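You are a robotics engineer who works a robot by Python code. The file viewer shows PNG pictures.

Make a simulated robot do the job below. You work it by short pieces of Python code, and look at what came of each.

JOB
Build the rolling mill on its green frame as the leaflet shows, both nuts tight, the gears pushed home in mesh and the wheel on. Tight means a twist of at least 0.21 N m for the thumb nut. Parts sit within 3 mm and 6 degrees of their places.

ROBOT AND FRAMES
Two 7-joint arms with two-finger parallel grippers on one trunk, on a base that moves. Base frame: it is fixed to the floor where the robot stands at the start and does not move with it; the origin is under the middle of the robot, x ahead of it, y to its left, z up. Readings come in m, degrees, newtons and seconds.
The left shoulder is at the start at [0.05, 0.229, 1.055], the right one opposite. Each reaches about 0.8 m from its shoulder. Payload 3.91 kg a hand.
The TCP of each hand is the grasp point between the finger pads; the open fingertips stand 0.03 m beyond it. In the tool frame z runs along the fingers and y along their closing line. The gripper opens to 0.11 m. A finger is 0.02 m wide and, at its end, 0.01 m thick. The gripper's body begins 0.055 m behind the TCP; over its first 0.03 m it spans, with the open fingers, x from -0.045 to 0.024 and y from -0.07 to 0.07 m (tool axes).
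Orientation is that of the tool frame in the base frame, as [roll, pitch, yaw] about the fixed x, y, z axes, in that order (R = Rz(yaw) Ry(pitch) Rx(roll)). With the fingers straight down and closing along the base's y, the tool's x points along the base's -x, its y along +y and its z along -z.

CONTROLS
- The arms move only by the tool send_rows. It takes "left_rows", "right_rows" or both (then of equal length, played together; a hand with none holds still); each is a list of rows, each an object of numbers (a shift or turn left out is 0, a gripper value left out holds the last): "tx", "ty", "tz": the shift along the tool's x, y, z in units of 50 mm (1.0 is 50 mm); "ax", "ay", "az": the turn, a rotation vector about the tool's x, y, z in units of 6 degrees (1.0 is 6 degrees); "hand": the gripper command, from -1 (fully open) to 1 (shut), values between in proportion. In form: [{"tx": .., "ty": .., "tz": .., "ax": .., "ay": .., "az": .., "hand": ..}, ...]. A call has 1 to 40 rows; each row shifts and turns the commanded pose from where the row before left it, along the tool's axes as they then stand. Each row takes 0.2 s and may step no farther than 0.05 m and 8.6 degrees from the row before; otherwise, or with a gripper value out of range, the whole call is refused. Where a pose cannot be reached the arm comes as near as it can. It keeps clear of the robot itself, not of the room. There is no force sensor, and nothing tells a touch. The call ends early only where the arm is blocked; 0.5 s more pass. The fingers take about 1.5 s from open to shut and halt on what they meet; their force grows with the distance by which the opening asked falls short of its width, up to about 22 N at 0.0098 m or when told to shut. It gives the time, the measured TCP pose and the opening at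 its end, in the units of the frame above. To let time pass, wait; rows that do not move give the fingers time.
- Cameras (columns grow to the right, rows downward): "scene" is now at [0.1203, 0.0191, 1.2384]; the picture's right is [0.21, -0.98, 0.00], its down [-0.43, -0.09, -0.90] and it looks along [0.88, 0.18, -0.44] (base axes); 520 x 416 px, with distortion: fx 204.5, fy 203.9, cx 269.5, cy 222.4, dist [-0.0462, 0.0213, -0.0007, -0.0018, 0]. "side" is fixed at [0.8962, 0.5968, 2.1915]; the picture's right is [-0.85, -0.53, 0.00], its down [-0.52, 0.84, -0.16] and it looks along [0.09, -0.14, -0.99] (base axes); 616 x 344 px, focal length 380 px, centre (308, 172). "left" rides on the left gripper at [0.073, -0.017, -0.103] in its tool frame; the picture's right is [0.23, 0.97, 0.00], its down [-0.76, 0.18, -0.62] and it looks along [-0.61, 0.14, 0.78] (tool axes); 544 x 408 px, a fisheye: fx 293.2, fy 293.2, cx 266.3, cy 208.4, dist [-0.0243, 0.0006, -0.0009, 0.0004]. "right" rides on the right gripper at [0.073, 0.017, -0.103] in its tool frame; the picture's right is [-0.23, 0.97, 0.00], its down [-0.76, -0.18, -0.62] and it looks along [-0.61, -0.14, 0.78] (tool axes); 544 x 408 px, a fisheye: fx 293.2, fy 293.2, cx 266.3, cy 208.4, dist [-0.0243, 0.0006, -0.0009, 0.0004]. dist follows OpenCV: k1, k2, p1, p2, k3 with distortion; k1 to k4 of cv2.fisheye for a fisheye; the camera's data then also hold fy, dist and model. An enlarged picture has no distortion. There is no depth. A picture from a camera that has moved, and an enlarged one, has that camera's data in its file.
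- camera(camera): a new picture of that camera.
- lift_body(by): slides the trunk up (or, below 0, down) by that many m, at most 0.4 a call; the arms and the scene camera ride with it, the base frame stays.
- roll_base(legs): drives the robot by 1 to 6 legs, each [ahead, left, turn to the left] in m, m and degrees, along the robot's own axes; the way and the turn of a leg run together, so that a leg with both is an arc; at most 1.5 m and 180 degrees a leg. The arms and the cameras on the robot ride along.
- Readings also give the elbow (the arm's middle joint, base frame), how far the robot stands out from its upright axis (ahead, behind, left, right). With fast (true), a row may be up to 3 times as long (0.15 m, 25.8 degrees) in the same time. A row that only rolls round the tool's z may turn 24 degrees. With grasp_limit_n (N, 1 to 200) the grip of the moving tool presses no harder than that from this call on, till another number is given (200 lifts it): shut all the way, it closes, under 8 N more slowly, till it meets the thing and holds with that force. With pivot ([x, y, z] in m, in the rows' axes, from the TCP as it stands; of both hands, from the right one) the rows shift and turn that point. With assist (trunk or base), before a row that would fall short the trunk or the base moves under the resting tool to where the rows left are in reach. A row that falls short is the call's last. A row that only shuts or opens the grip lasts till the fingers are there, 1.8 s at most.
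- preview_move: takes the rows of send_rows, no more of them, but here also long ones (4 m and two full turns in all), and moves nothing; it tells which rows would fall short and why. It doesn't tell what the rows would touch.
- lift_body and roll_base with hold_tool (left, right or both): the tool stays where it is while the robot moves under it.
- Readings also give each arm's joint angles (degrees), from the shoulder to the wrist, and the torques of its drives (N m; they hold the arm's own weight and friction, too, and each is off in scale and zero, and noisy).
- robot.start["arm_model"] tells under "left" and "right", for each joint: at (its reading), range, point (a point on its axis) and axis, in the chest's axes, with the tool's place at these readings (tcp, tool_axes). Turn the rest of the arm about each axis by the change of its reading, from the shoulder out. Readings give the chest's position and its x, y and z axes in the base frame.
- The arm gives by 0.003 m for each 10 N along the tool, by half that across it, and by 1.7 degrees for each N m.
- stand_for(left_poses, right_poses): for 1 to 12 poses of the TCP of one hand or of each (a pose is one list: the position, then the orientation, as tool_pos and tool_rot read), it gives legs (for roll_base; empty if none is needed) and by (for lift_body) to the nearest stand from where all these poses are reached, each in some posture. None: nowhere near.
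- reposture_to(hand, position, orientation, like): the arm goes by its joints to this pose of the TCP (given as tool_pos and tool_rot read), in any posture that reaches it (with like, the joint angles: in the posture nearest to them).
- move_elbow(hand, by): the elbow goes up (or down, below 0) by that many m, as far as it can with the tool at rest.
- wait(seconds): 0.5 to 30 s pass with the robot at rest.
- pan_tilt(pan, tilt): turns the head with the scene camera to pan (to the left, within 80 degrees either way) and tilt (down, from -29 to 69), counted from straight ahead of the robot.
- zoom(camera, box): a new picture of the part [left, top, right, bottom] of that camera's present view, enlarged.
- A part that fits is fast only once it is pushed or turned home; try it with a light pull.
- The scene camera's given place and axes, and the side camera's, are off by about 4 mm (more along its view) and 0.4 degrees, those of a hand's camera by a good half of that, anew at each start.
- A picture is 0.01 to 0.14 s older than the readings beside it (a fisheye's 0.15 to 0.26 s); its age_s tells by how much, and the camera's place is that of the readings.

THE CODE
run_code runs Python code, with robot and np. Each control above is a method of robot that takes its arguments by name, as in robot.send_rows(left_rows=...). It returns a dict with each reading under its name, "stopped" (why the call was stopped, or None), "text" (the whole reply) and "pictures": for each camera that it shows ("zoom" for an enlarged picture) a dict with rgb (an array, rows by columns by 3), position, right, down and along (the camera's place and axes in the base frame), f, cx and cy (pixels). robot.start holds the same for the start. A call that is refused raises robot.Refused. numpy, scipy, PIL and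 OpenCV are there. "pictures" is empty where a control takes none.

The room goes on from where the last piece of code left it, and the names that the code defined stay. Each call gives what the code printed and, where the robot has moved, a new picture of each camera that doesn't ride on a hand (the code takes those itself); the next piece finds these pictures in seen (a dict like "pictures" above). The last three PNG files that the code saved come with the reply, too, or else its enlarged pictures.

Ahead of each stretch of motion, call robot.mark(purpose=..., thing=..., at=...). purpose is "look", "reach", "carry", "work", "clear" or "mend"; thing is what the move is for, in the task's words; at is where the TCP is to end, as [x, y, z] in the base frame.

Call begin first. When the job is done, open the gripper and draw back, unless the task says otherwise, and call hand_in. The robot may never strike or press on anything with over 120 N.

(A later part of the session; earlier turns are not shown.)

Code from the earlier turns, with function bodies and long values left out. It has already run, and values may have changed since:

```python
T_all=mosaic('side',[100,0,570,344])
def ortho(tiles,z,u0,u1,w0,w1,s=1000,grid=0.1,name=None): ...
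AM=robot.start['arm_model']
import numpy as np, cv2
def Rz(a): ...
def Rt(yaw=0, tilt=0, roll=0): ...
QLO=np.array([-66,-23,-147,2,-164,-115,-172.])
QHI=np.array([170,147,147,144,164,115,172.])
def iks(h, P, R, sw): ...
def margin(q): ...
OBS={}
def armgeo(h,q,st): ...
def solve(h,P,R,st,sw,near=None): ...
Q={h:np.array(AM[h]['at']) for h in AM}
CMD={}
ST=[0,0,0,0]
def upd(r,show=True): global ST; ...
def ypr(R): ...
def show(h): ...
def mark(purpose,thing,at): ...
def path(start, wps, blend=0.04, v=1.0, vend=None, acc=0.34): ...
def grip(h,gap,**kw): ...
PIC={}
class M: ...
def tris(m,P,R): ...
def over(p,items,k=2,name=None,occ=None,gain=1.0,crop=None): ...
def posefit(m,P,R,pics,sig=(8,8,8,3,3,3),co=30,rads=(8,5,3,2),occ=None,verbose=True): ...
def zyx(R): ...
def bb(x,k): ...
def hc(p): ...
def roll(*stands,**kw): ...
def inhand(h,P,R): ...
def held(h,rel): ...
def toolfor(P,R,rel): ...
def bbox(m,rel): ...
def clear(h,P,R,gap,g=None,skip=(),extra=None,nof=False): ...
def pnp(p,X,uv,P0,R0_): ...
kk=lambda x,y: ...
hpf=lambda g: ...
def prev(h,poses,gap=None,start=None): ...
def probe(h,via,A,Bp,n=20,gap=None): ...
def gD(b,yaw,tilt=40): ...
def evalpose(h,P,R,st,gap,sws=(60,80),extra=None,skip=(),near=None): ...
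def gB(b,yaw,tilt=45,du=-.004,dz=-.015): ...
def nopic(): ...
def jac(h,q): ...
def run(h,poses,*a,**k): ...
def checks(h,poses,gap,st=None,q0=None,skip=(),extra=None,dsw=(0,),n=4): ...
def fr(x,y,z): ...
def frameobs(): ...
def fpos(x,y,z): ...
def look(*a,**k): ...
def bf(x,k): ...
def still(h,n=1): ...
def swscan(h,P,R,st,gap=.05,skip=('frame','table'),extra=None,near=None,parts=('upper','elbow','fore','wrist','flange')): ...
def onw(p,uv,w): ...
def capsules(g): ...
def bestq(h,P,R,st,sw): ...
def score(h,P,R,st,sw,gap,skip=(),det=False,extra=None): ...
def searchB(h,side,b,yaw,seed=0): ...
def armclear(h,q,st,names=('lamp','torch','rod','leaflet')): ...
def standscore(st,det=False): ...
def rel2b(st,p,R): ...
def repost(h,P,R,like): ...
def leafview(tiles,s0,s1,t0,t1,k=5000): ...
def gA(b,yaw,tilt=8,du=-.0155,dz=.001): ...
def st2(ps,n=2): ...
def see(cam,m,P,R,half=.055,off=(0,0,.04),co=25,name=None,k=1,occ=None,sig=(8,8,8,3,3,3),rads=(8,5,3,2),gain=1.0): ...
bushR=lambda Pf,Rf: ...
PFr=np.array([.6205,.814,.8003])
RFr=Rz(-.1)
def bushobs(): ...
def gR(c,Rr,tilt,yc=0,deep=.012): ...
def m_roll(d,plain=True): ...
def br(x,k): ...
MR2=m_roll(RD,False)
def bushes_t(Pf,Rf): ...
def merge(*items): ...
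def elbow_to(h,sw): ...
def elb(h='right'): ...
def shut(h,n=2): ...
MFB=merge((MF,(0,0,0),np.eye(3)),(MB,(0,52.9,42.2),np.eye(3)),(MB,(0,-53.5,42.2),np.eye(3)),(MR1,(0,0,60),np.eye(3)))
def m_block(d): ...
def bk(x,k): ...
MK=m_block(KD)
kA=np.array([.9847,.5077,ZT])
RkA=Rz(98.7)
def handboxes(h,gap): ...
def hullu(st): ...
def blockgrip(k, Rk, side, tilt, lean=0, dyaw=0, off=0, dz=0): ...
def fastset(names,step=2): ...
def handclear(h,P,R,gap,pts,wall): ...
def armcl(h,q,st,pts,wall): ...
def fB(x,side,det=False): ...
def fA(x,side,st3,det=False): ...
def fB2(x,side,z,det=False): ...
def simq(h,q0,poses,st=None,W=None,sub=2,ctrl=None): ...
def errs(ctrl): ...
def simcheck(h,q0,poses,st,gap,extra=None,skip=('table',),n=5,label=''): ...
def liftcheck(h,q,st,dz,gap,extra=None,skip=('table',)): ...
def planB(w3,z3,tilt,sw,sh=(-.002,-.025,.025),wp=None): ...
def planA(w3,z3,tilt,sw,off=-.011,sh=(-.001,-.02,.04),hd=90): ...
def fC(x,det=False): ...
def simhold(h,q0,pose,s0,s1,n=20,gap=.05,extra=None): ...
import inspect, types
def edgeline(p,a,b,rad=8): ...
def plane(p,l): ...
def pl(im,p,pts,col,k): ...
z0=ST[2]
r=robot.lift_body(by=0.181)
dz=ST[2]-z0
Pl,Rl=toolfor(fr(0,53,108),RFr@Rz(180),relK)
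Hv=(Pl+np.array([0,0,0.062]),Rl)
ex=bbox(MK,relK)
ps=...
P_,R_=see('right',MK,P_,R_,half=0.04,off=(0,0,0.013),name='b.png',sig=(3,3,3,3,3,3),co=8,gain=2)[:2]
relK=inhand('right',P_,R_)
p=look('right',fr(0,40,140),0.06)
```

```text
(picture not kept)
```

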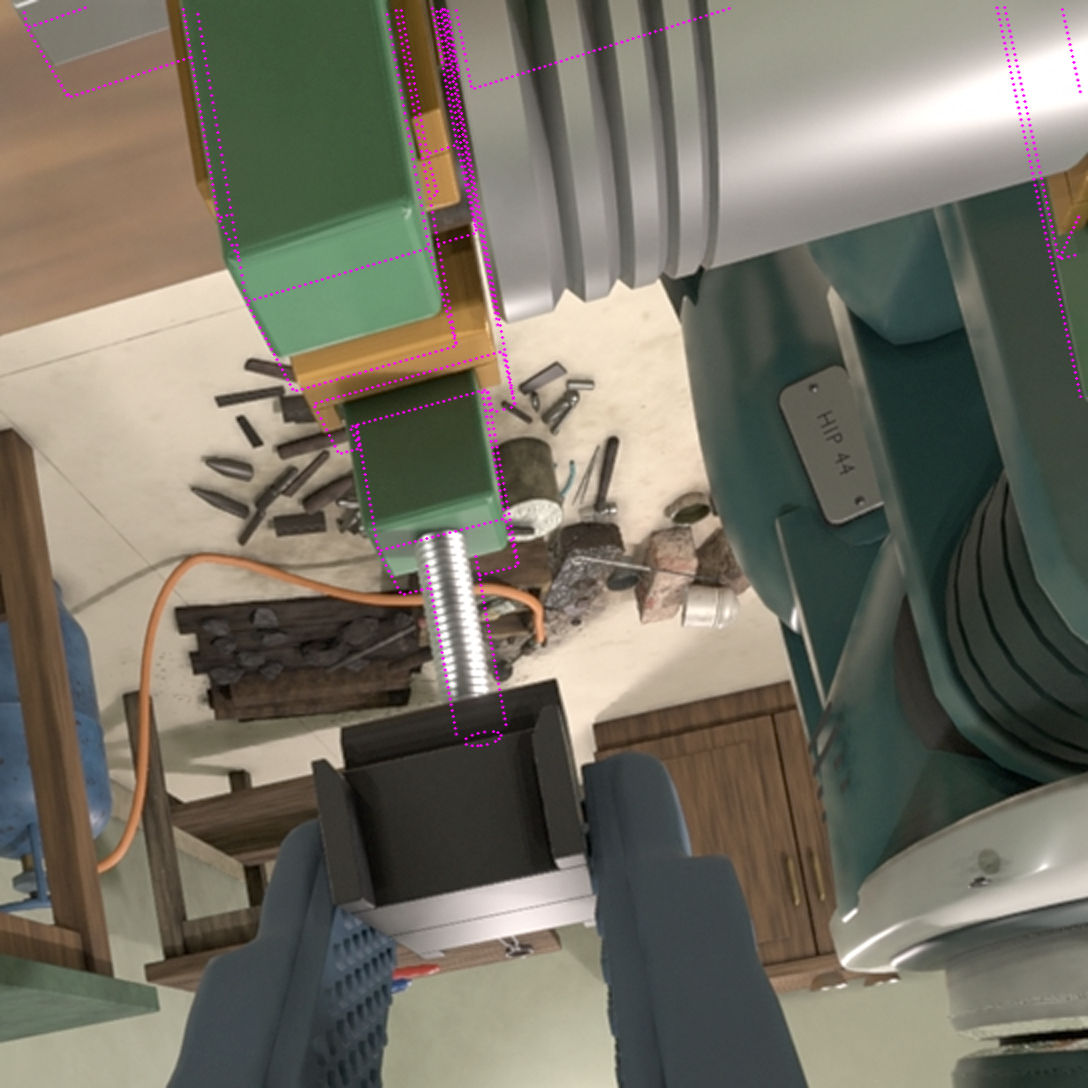

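```python
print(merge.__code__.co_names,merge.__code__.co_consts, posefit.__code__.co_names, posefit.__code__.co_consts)
print(MR2.C, len(MR2.E))
pw=look('right',fr(0,10,115),0.085); PIC['bL1']=pw; nopic()
occ=tris(MK,P_,R_)
I3=np.eye(3)
mr=M(); 
MFR=merge((MFB,np.zeros(3),I3),(MR2,np.array([0,0,0.1]),I3))
Pf,Rf=posefit(MFR,PFr+np.array([0,0.0016,-0.003]),RFr,[hc(PIC['bL0']),hc(pw)],sig=(5,5,5,.5,.5,.5),co=12,rads=(10,6,4,3,2),occ=occ)[:2]
print(Pf,zyx(Rf))
over(hc(pw),[(MFR,Pf,Rf),(MK,P_,R_)],k=2,name='a.png',gain=1.2);over(hc(PIC['bL0']),[(MFR,Pf,Rf),(MK,P_,R_)],k=2,name='b.png',gain=1.2);
```

```text
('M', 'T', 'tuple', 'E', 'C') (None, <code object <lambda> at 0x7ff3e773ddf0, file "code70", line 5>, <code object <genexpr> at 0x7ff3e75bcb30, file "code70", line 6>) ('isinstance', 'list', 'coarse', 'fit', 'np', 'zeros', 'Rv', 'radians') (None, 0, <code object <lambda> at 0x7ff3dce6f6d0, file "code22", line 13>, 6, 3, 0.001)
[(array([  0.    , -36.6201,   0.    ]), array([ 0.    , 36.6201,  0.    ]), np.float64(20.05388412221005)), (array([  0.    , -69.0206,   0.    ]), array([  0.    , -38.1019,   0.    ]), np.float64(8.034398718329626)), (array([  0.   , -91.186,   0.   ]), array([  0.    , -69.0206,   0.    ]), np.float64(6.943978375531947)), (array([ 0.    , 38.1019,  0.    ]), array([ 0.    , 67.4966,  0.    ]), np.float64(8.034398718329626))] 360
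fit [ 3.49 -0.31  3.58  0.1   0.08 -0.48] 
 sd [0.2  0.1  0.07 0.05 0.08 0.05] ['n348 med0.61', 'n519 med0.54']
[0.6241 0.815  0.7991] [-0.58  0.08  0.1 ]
at 169 s; pictures: z.png, a.png, b.png
```

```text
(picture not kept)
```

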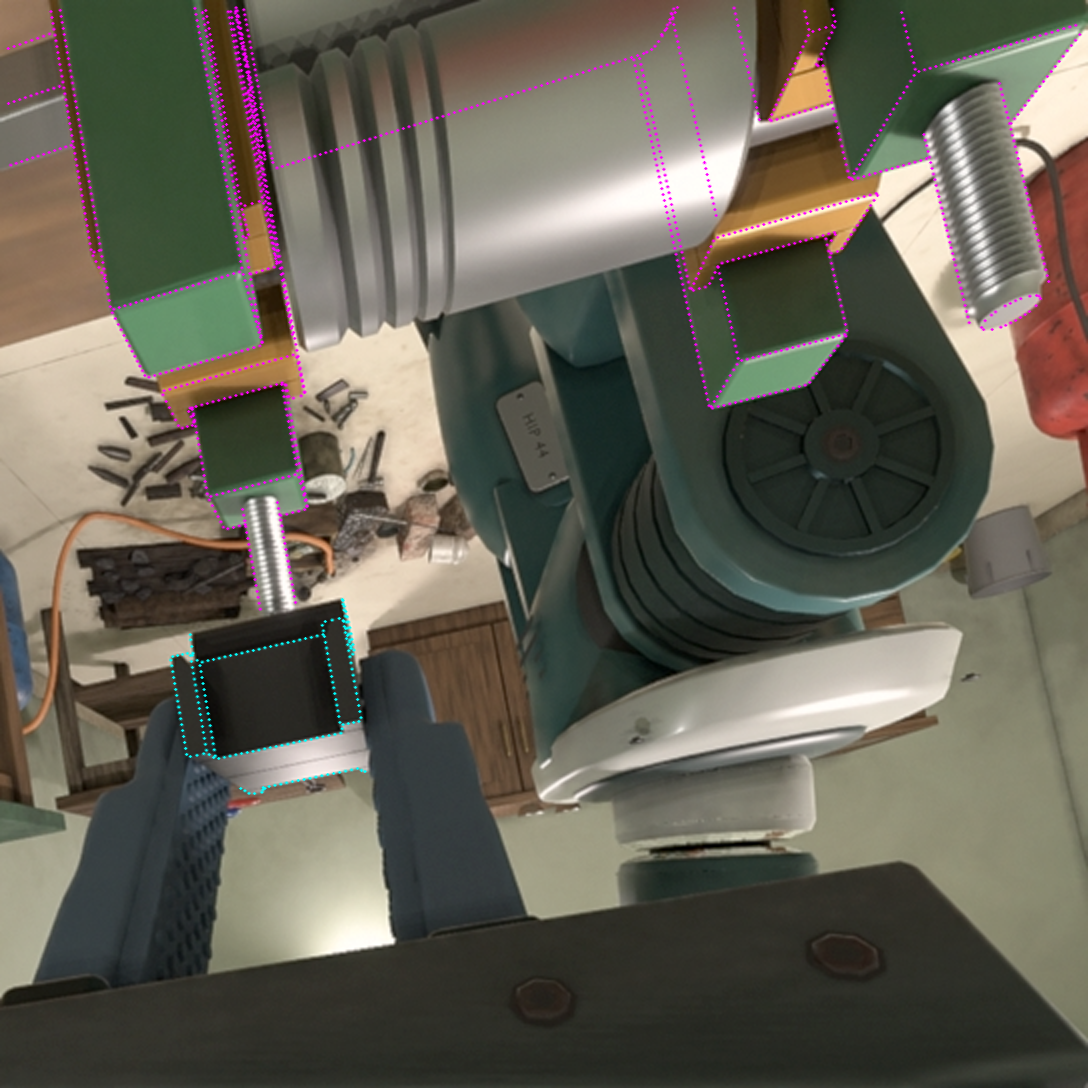

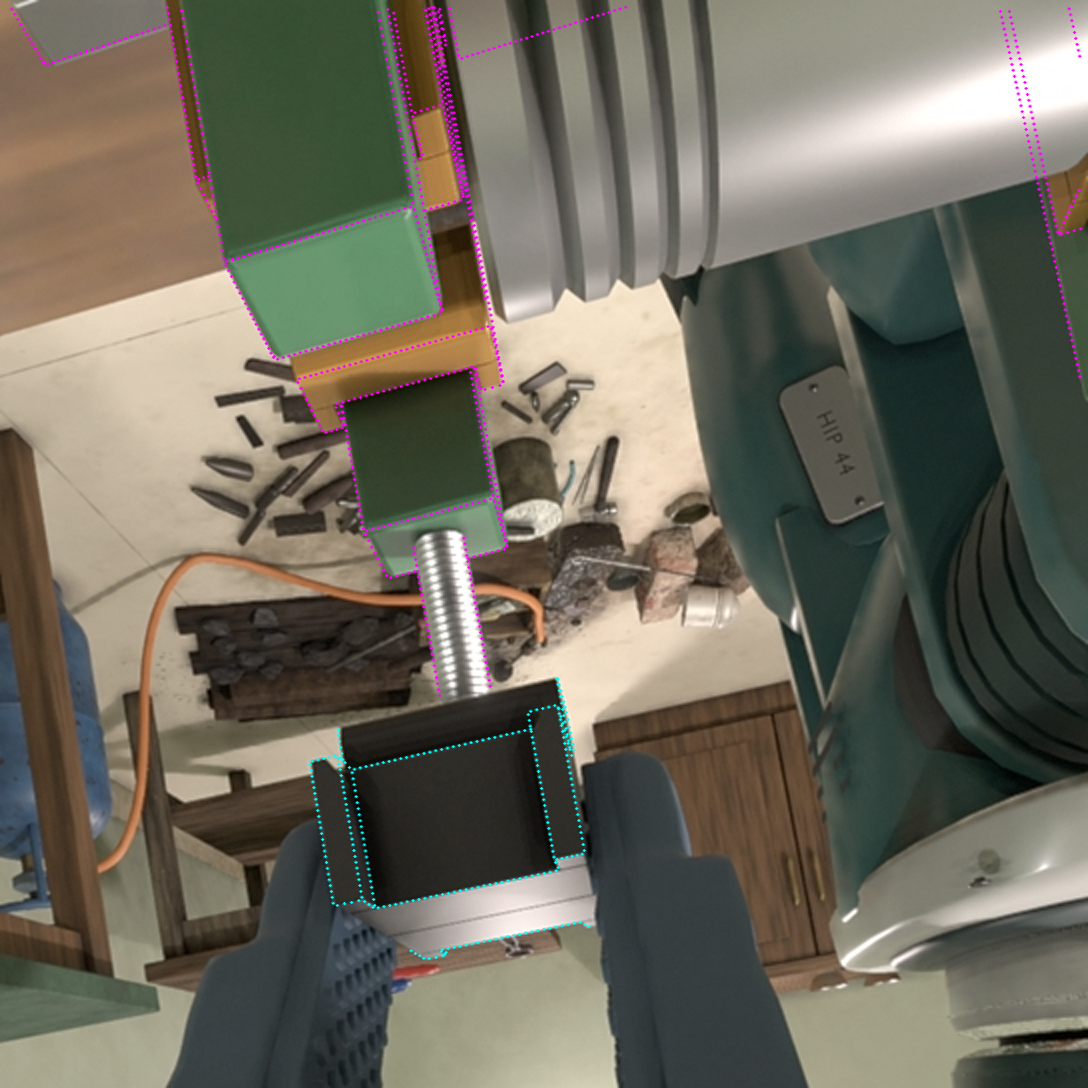

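```python
def measK(side,name='a.png'):
    global Pf,Rf,relK
    P_,R_=held('right',relK)
    P_,R_=see('right',MK,P_,R_,half=0.04,off=(0,0,0.013),name='b.png',sig=(1,1,1,2,2,2),co=3,gain=2,occ=tris(MFR,Pf,Rf),rads=(5,3,2))[:2]
    relK=inhand('right',P_,R_)
    p=look('right',fpos(0,side*45,130),0.05); pw=look('right',fpos(0,side*10,115),0.085); nopic()
    Pf,Rf=posefit(MFR,Pf,Rf,[hc(p),hc(pw)],sig=(3,3,3,.4,.4,.4),co=12,rads=(10,6,4,3,2),occ=tris(MK,P_,R_))[:2]
    print('frame',Pf,zyx(Rf),' block in frame',(Rf.T@(P_-Pf)*1000).round(1),zyx(Rf.T@R_))
    over(hc(p),[(MFR,Pf,Rf),(MK,P_,R_)],k=2,name=name,gain=1.3)
    return P_,R_
T=toolfor(fpos(0,53,129),Rf@Rz(180),relK)
Ta=toolfor(fpos(0,53,158),Rf@Rz(180),relK)
ps=path(CMD['right'],[Ta,T],v=0.35,blend=0.01)
checks('right',ps,0.028,extra=ex,skip=('table','part/frame'),n=7)
run('right',st2(ps))
measK(1);
```

```text
rows 4 sw [108 110 113 115 115] margin 17 err 0.0000 qend [  91  113 -130  112  129  -65 -116]
Traceback (most recent call last):
  File "code118", line 15, in <module>
    checks('right',ps,0.028,extra=ex,skip=('table','part/frame'),n=7)
    ~~~~~~^^^^^^^^^^^^^^^^^^^^^^^^^^^^^^^^^^^^^^^^^^^^^^^^^^^^^^^^^^^
  File "code44", line 37, in checks
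    worst+=[(x,k+'@%d'%i,o) for x,k,o in clear(h,P,R,gap,armgeo(h,q2,st),skip,extra)[:25]]
                                         ~~~~~^^^^^^^^^^^^^^^^^^^^^^^^^^^^^^^^^^^^^^
  File "code26", line 15, in clear
    C=(np.array([[x,y,z] for x in (lo[0],hi[0]) for y in (lo[1],hi[1]) for z in (lo[2],hi[2])])@rel[1].T+rel[0])@R.T+P
       ~~~~~~~~~~~~~~~~~~~~~~~~~~~~~~~~~~~~~~~~~~~~~~~~~~~~~~~~~~~~~~~~~~~~~~~~~~~~~~~~~~~~~~~~~~~~~~~~~^~~~~~~
ValueError: operands could not be broadcast together with shapes (8,) (3,)
at 169 s; pictures: none, as the robot has not moved
```

```python
I3=(np.zeros(3),np.eye(3))
import dis
used=set()
def walk(c):
    for i in dis.get_instructions(c):
        if i.opname=='LOAD_GLOBAL': used.add(i.argval)
    for k_ in c.co_consts:
        if isinstance(k_,types.CodeType): walk(k_)
for n_,v_ in list(globals().items()):
    if isinstance(v_,types.FunctionType) and v_.__globals__ is globals(): walk(v_.__code__)
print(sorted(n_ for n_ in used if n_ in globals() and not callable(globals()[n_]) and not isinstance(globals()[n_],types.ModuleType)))
checks('right',ps,0.028,extra=ex,skip=('table','part/frame'),n=7)
Tb=toolfor(fpos(0,53,109),Rf@Rz(180),relK)
checks('right',path(CMD['right'],[Ta,T,Tb],v=0.35,blend=0.01),0.028,extra=ex,skip=('table','part/frame'),n=7)
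print(prev('right',path(CMD['right'],[Ta,T,Tb],v=0.35,blend=0.01)))
```

```text
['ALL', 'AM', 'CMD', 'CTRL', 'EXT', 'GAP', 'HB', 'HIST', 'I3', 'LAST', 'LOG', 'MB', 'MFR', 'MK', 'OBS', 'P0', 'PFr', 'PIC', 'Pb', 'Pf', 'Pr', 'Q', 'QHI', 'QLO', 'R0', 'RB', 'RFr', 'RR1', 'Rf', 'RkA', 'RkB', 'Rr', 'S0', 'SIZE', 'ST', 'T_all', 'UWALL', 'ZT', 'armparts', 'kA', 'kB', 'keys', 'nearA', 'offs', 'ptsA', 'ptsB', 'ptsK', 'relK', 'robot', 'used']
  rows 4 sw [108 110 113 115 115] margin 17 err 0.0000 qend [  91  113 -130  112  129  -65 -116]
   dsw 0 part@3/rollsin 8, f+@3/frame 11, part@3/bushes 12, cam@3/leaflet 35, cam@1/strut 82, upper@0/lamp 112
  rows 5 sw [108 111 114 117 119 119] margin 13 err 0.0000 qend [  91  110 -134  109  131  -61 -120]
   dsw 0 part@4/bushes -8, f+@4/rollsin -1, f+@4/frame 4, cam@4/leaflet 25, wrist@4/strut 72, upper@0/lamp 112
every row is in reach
at 169 s; pictures: scene, side
```

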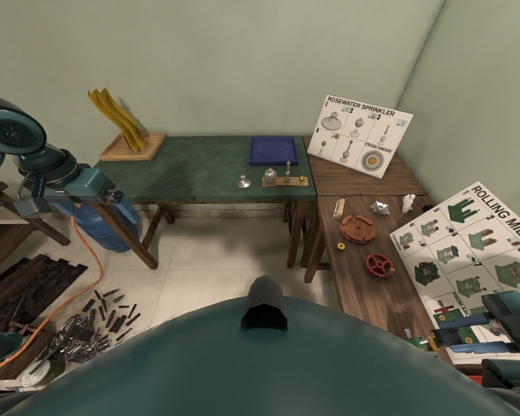

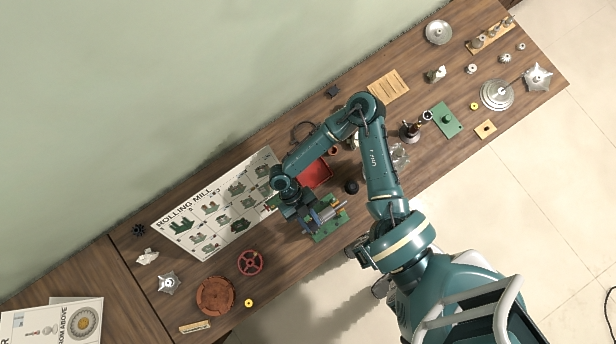

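```python
run('right',st2(ps))
measK(1);
```

```text
t 169.8 stand [ 0.2614  0.691   1.2849 88.9   ]
right P [0.6424 0.8682 0.9664] yaw,tilt,roll [179.   48.5   0.2] gap 0.0280 q [  93.7  113.6 -131.2  111.8  127.4  -65.8 -114.7] sw 113 | meas-cmd mm [-1.4  0.8  1. ] deg [-0.15 -0.1  -0.16]
   torq [-0.56, -0.66, 6.48, 1.99, 1.13, -0.41, 0.05]
fit [-0.09  0.05 -0.03  0.02  0.01 -0.03] 
 sd [0.27 0.07 0.07 0.17 0.12 0.17] ['n175 med0.35']
  pose [0.6247 0.8678 0.9282] [179.39  -0.08  -0.11]
fit [-0.84  0.42 -0.64  0.18  0.32  0.08] 
 sd [0.14 0.07 0.07 0.04 0.08 0.06] ['n403 med0.60', 'n692 med0.67']
frame [0.6231 0.8155 0.8002] [-0.5   0.39  0.27]  block in frame [  0.2  52.9 127.8] [179.89   0.31   0.16]
at 170 s; pictures: scene, side, b.png, z.png, a.png
```

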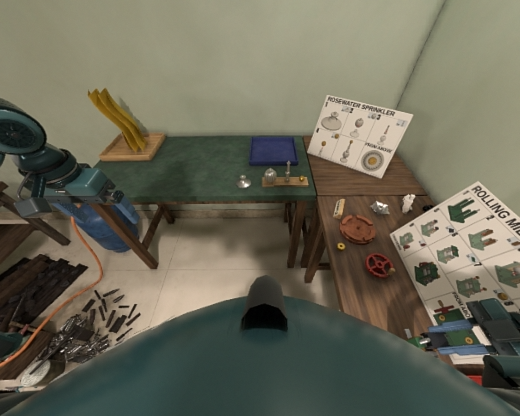

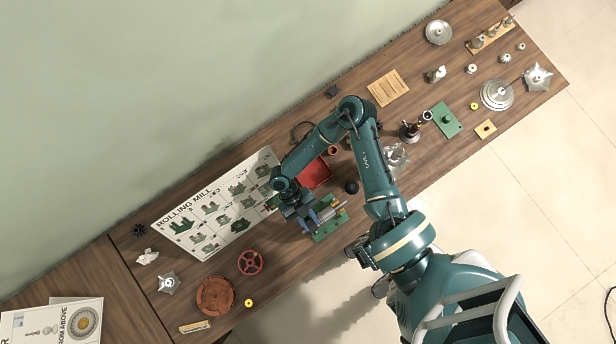

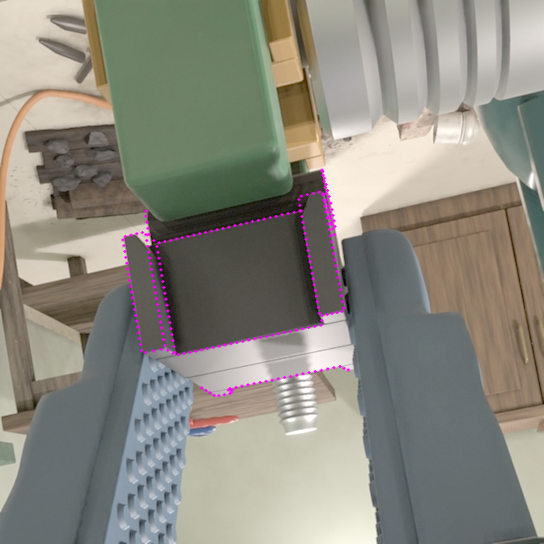

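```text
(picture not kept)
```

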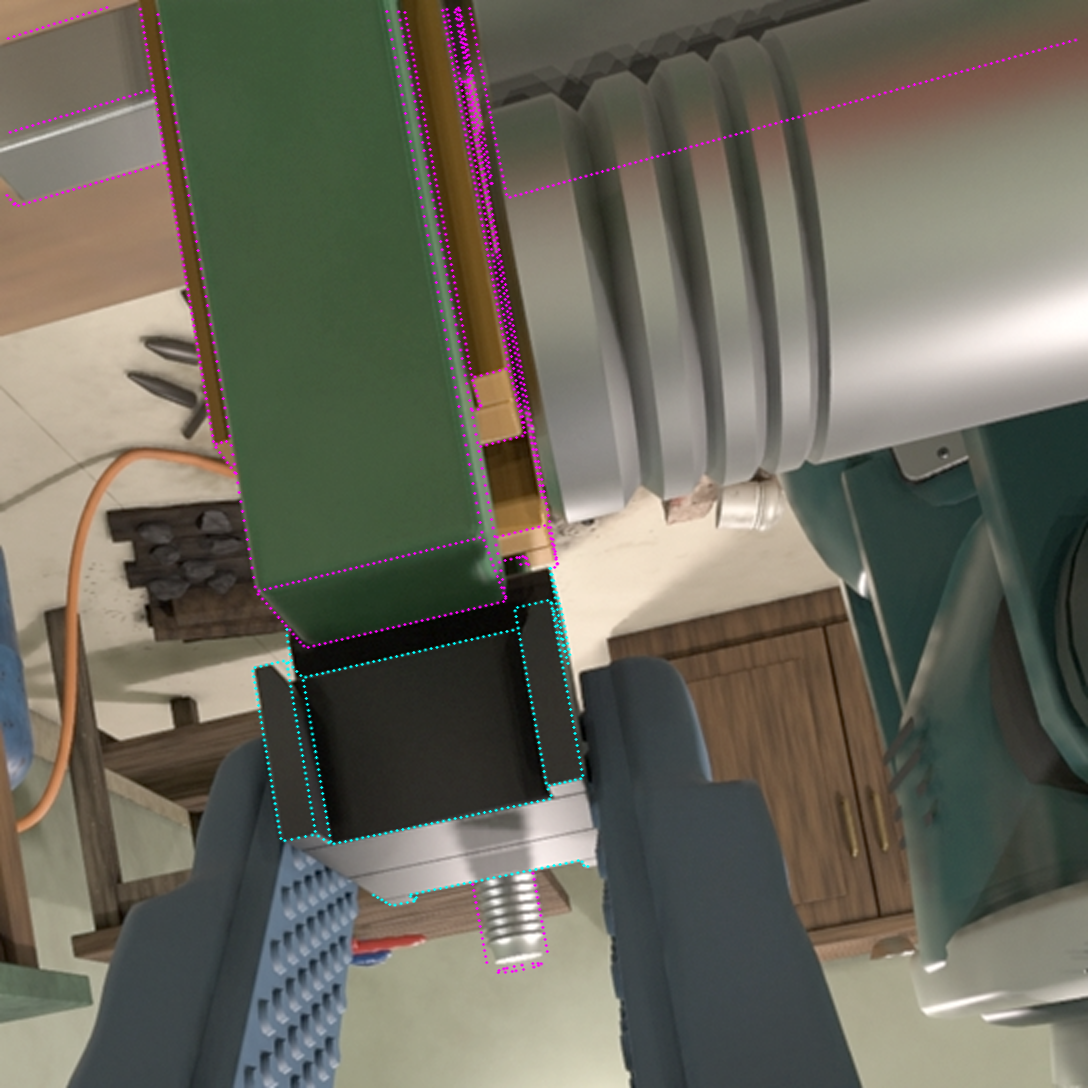

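```python
T=(CMD['right'][0]+Rf@np.array([-0.0002,0.0001,-0.0175]),CMD['right'][1])
run('right',st2(path(CMD['right'],[T],v=0.12)))
measK(1);
```

```text
t 171.2 stand [ 0.2613  0.6909  1.2849 88.9   ]
right P [0.6424 0.8672 0.9498] yaw,tilt,roll [179.   48.5   0.3] gap 0.0280 q [  91.1  110.2 -133.4  110.   130.2  -61.6 -118.5] sw 118 | meas-cmd mm [-1.1 -0.4  1.9] deg [-0.21 -0.09 -0.08]
   torq [0.86, -0.93, 5.49, 1.31, 1.19, -0.39, -0.02]
fit [-0.37 -0.14 -0.11  0.    0.13 -0.03] 
 sd [0.38 0.11 0.09 0.21 0.14 0.23] ['n126 med0.50']
  pose [0.624  0.868  0.9107] [179.36  -0.21  -0.12]
fit [ 0.99  0.24 -0.43  0.07 -0.58  0.  ] 
 sd [0.1  0.09 0.08 0.05 0.08 0.07] ['n369 med0.78', 'n622 med0.69']
frame [0.6241 0.8156 0.7989] [-0.5  -0.18  0.35]  block in frame [ -0.3  53.1 111.5] [179.85  -0.39   0.23]
at 171 s; pictures: scene, side, b.png, z.png, a.png
```

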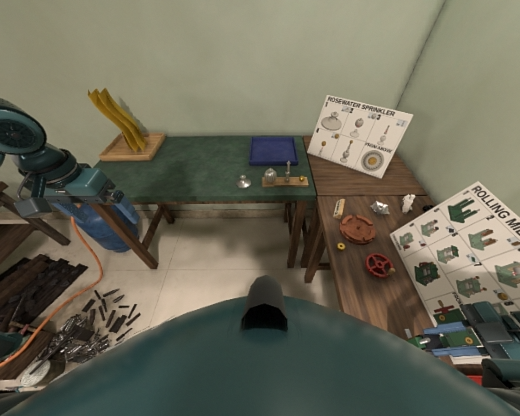

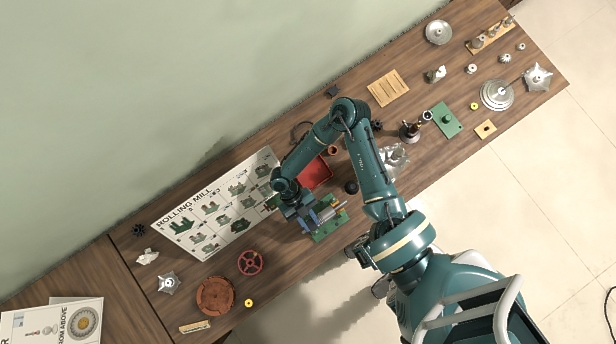

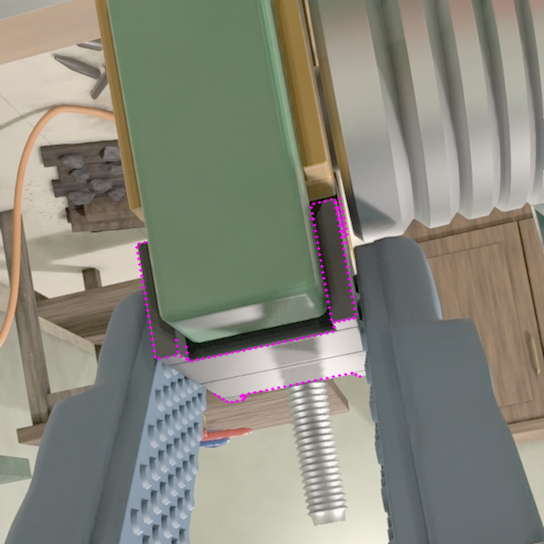

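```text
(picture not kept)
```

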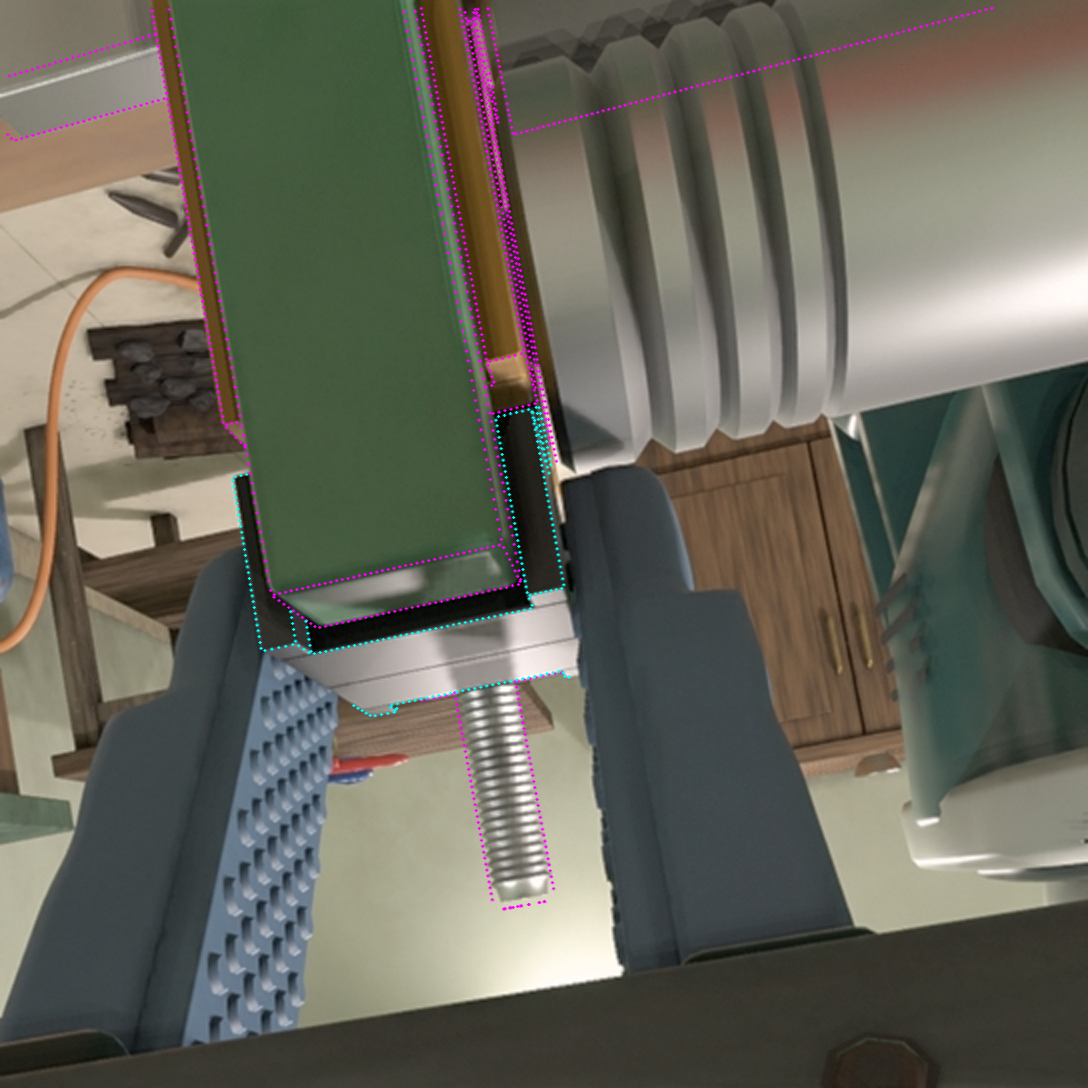

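```python
mark('clear','bearing block',CMD['right'][0]+np.array([0.02,0,0.06]))
grip('right',0.046)
still('right',1)
P_,R_=see('right',MK,fpos(0,53,108),Rf@Rz(180),half=0.04,off=(0,0,0.013),name='b.png',sig=(1,1,3,2,2,2),co=6,gain=2,occ=tris(MFR,Pf,Rf),rads=(5,3,2))[:2]
print((Rf.T@(P_-Pf)*1000).round(1),zyx(Rf.T@R_))
p=look('right',fpos(0,53,125),0.03); nopic(); over(hc(p),[],k=2,name='a.png',gain=1.6);
```

```text
right P [0.6424 0.8673 0.9498] yaw,tilt,roll [179.   48.5   0.3] gap 0.0461 q [  91.1  110.2 -133.5  109.9  130.2  -61.6 -118.5] sw 118 | meas-cmd mm [-1.1 -0.2  1.9] deg [-0.21 -0.09 -0.08]
   torq [0.21, -0.11, 5.33, 1.0, 0.85, -0.32, 0.01]
fit [-0.68 -0.21 -0.14 -0.4  -0.18  0.08] 
 sd [0.28 0.07 0.07 0.2  0.13 0.11] ['n151 med0.33']
  pose [0.6236 0.8679 0.9072] [179.59   0.36   0.05]
[ -0.7  53.  108. ] [-179.92    0.18    0.4 ]
at 172 s; pictures: scene, side, b.png, z.png, a.png
```

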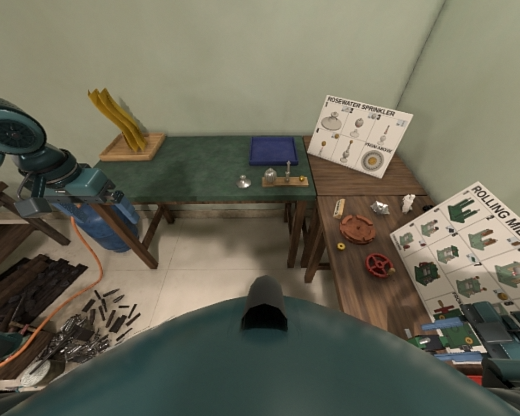

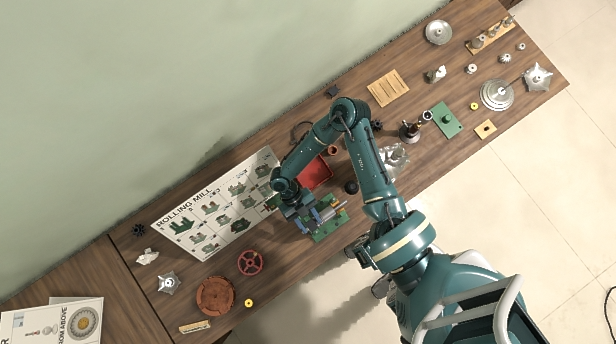

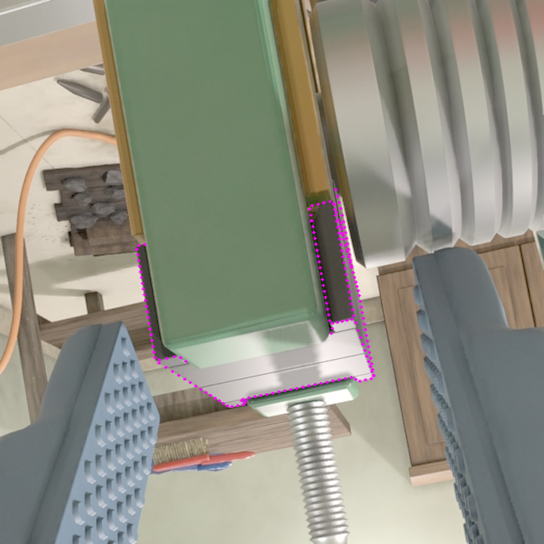

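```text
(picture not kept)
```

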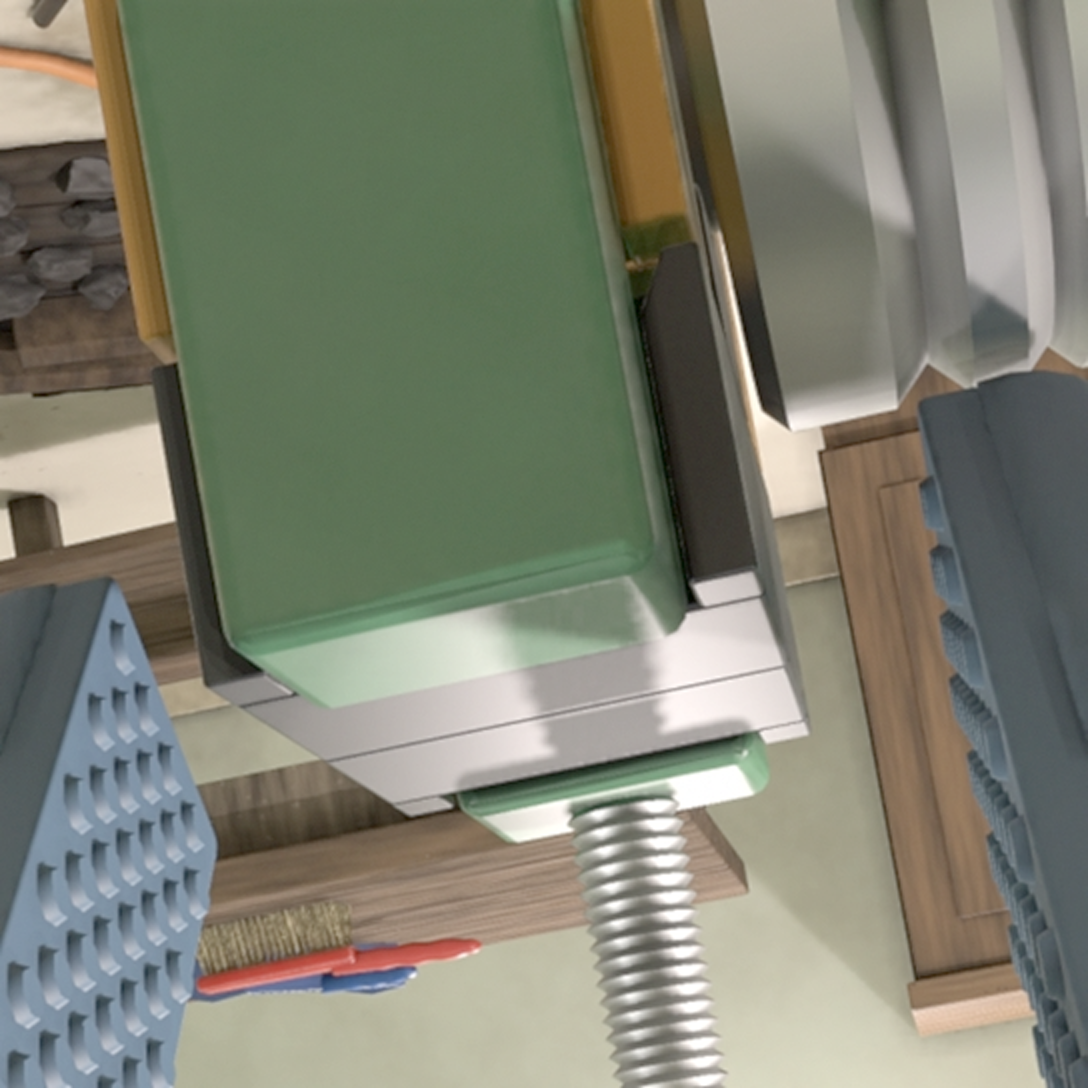

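```python
for k_,v_ in OBS.items(): print(k_,v_.min(0).round(3),v_.max(0).round(3),len(v_))
print(QLO,QHI)
print(AM['right'] if isinstance(AM,dict) else AM)
im=ortho(T_all,0.81,0.45,1.08,-0.1,1.5,s=1100,name='a.png')
import time
t=time.time(); q=solve('right',*CMD['right'],ST,110,near=Q['right']); print(time.time()-t,q)
t=time.time(); x=clear('right',*CMD['right'],0.04,armgeo('right',Q['right'],ST)); print(time.time()-t)
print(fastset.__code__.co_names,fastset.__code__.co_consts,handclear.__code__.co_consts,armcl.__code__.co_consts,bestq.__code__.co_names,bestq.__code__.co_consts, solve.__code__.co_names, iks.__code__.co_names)
```

```text
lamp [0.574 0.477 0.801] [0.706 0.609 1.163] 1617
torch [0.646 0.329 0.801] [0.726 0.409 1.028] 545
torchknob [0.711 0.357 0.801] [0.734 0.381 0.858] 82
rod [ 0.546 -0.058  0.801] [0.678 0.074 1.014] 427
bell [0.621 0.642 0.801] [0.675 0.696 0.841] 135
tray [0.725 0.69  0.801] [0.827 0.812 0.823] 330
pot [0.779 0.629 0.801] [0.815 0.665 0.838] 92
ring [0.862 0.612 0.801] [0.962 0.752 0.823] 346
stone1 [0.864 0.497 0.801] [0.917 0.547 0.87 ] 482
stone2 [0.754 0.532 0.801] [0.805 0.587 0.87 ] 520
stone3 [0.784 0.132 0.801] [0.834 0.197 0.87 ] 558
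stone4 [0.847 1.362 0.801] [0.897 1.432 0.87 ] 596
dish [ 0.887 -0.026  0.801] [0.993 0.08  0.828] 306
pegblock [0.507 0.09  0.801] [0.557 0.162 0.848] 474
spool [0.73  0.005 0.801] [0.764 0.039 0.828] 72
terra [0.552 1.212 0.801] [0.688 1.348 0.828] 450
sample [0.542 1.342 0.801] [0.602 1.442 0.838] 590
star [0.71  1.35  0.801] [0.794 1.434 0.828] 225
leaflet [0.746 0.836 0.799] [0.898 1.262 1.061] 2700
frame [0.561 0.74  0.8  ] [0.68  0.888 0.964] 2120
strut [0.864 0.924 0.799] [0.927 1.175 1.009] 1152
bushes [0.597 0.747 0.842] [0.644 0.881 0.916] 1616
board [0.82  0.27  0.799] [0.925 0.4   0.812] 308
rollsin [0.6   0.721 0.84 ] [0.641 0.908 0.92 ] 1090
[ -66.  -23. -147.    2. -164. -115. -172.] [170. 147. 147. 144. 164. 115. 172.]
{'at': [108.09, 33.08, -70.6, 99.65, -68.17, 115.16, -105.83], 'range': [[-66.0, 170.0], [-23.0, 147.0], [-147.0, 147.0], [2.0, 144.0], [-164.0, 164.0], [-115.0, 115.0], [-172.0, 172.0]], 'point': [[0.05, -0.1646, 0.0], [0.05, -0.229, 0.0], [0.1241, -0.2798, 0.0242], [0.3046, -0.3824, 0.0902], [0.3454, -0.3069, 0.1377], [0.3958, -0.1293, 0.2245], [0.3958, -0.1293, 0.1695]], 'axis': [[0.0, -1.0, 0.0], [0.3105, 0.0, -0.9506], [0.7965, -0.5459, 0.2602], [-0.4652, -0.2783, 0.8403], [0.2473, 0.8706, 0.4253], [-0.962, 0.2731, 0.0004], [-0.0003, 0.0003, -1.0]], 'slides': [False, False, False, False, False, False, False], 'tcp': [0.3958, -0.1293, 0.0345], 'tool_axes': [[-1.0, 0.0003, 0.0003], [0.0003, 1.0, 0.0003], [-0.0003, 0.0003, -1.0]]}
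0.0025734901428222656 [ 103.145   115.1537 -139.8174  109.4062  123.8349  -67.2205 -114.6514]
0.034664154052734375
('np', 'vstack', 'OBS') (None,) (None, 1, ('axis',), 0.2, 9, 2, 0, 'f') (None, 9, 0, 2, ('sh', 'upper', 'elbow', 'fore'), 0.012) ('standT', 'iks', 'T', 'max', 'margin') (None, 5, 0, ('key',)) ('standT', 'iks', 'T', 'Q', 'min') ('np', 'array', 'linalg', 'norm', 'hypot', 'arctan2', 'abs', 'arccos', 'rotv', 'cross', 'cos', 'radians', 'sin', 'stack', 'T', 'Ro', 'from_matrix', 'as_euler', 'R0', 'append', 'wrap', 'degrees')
at 172 s; pictures: a.png
```

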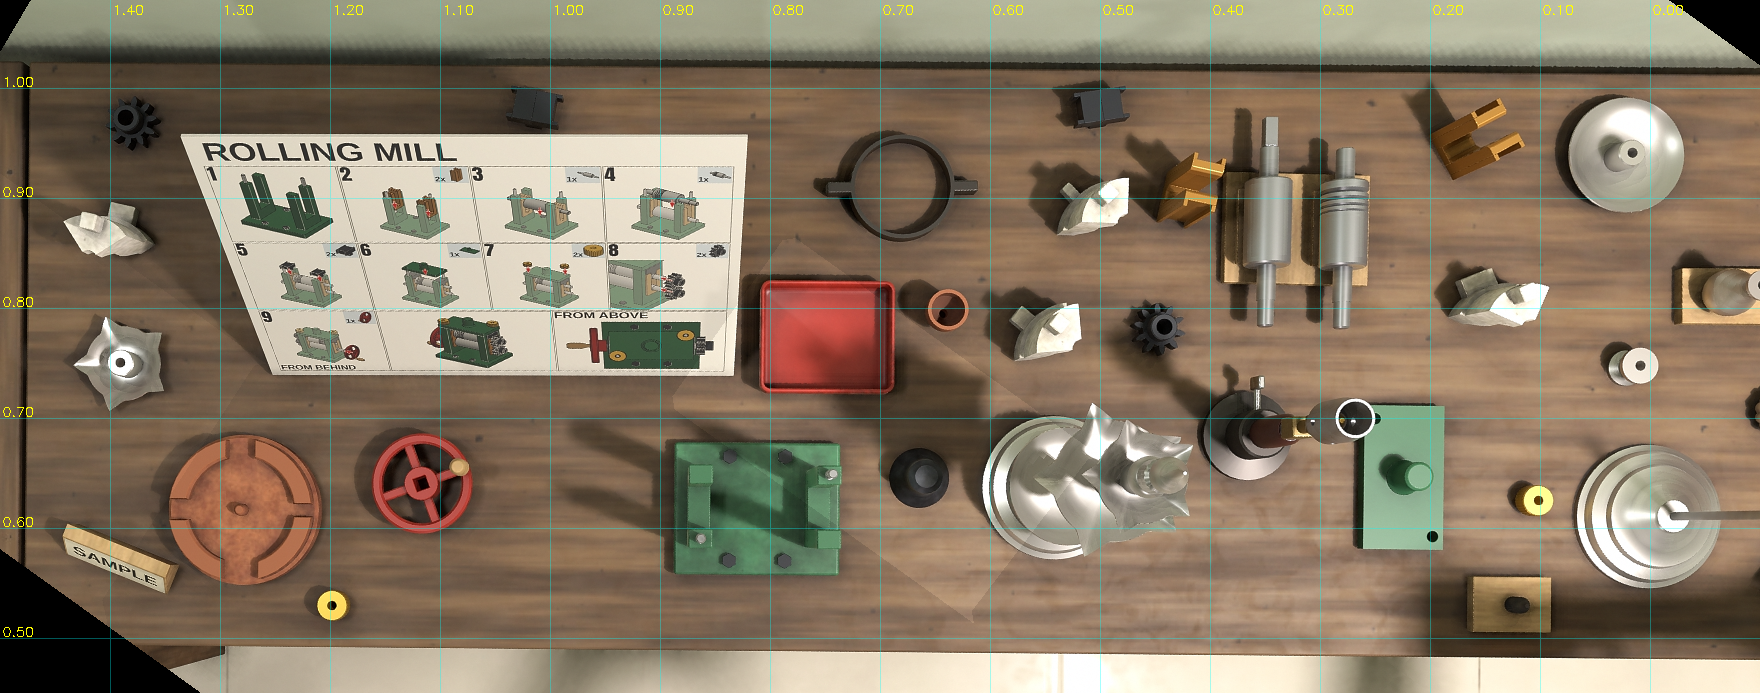

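```python
UWALL=1.035
TALL=fastset(['lamp','torch','rod','leaflet','frame'],3)
def armscore(h,P,R,st,sws=range(20,150,12),near=None,det=False):
    best=(-1,None,None)
    for sw in sws:
        q=bestq(h,P,R,st,sw)
        if q is None: continue
        if isinstance(q,tuple): q=q[0]
        m=margin(q)
        c=armcl(h,q,st,TALL,UWALL)
        s=min(c,0.05)+min(0,m-20)*0.003
        if s>best[0]: best=(s,sw,q,c,m)
    return best
t=time.time()
GA=blockgrip(kA,RkA,1,25,5,-6,0,0.004); print(GA[0],ypr(GA[1]),GA[1][:,2])
GA=blockgrip(kA,RkA,1,25,-5,-6,0,0.004); print(GA[0],ypr(GA[1]),GA[1][:,2])
print(armscore('right',*GA,[0.235,0.52,1.2,45]),time.time()-t)
for hd in (0,10,20,30,45,60,75,89): print(hd,round(0.47-(hullu([0,0,1.2,hd])),3))
```

```text
[0.9867 0.4993 0.8388] [90.37 24.9   5.51] [-0.0988  0.4184 -0.9029]
[0.9835 0.4992 0.8388] [95.03 24.9  -5.51] [ 0.059   0.4259 -0.9029]
(np.float64(0.018143963277609178), 116, array([  72.6769,   62.7398, -105.6223,   48.3399,  133.0082,  -49.62  ,  -81.7441]), np.float64(0.018143963277609178), np.float64(30.99177482858738)) 0.04470324516296387
0 0.318
10 0.286
20 0.259
30 0.238
45 0.221
60 0.221
75 0.237
89 0.267
at 172 s; pictures: none, as the robot has not moved
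```

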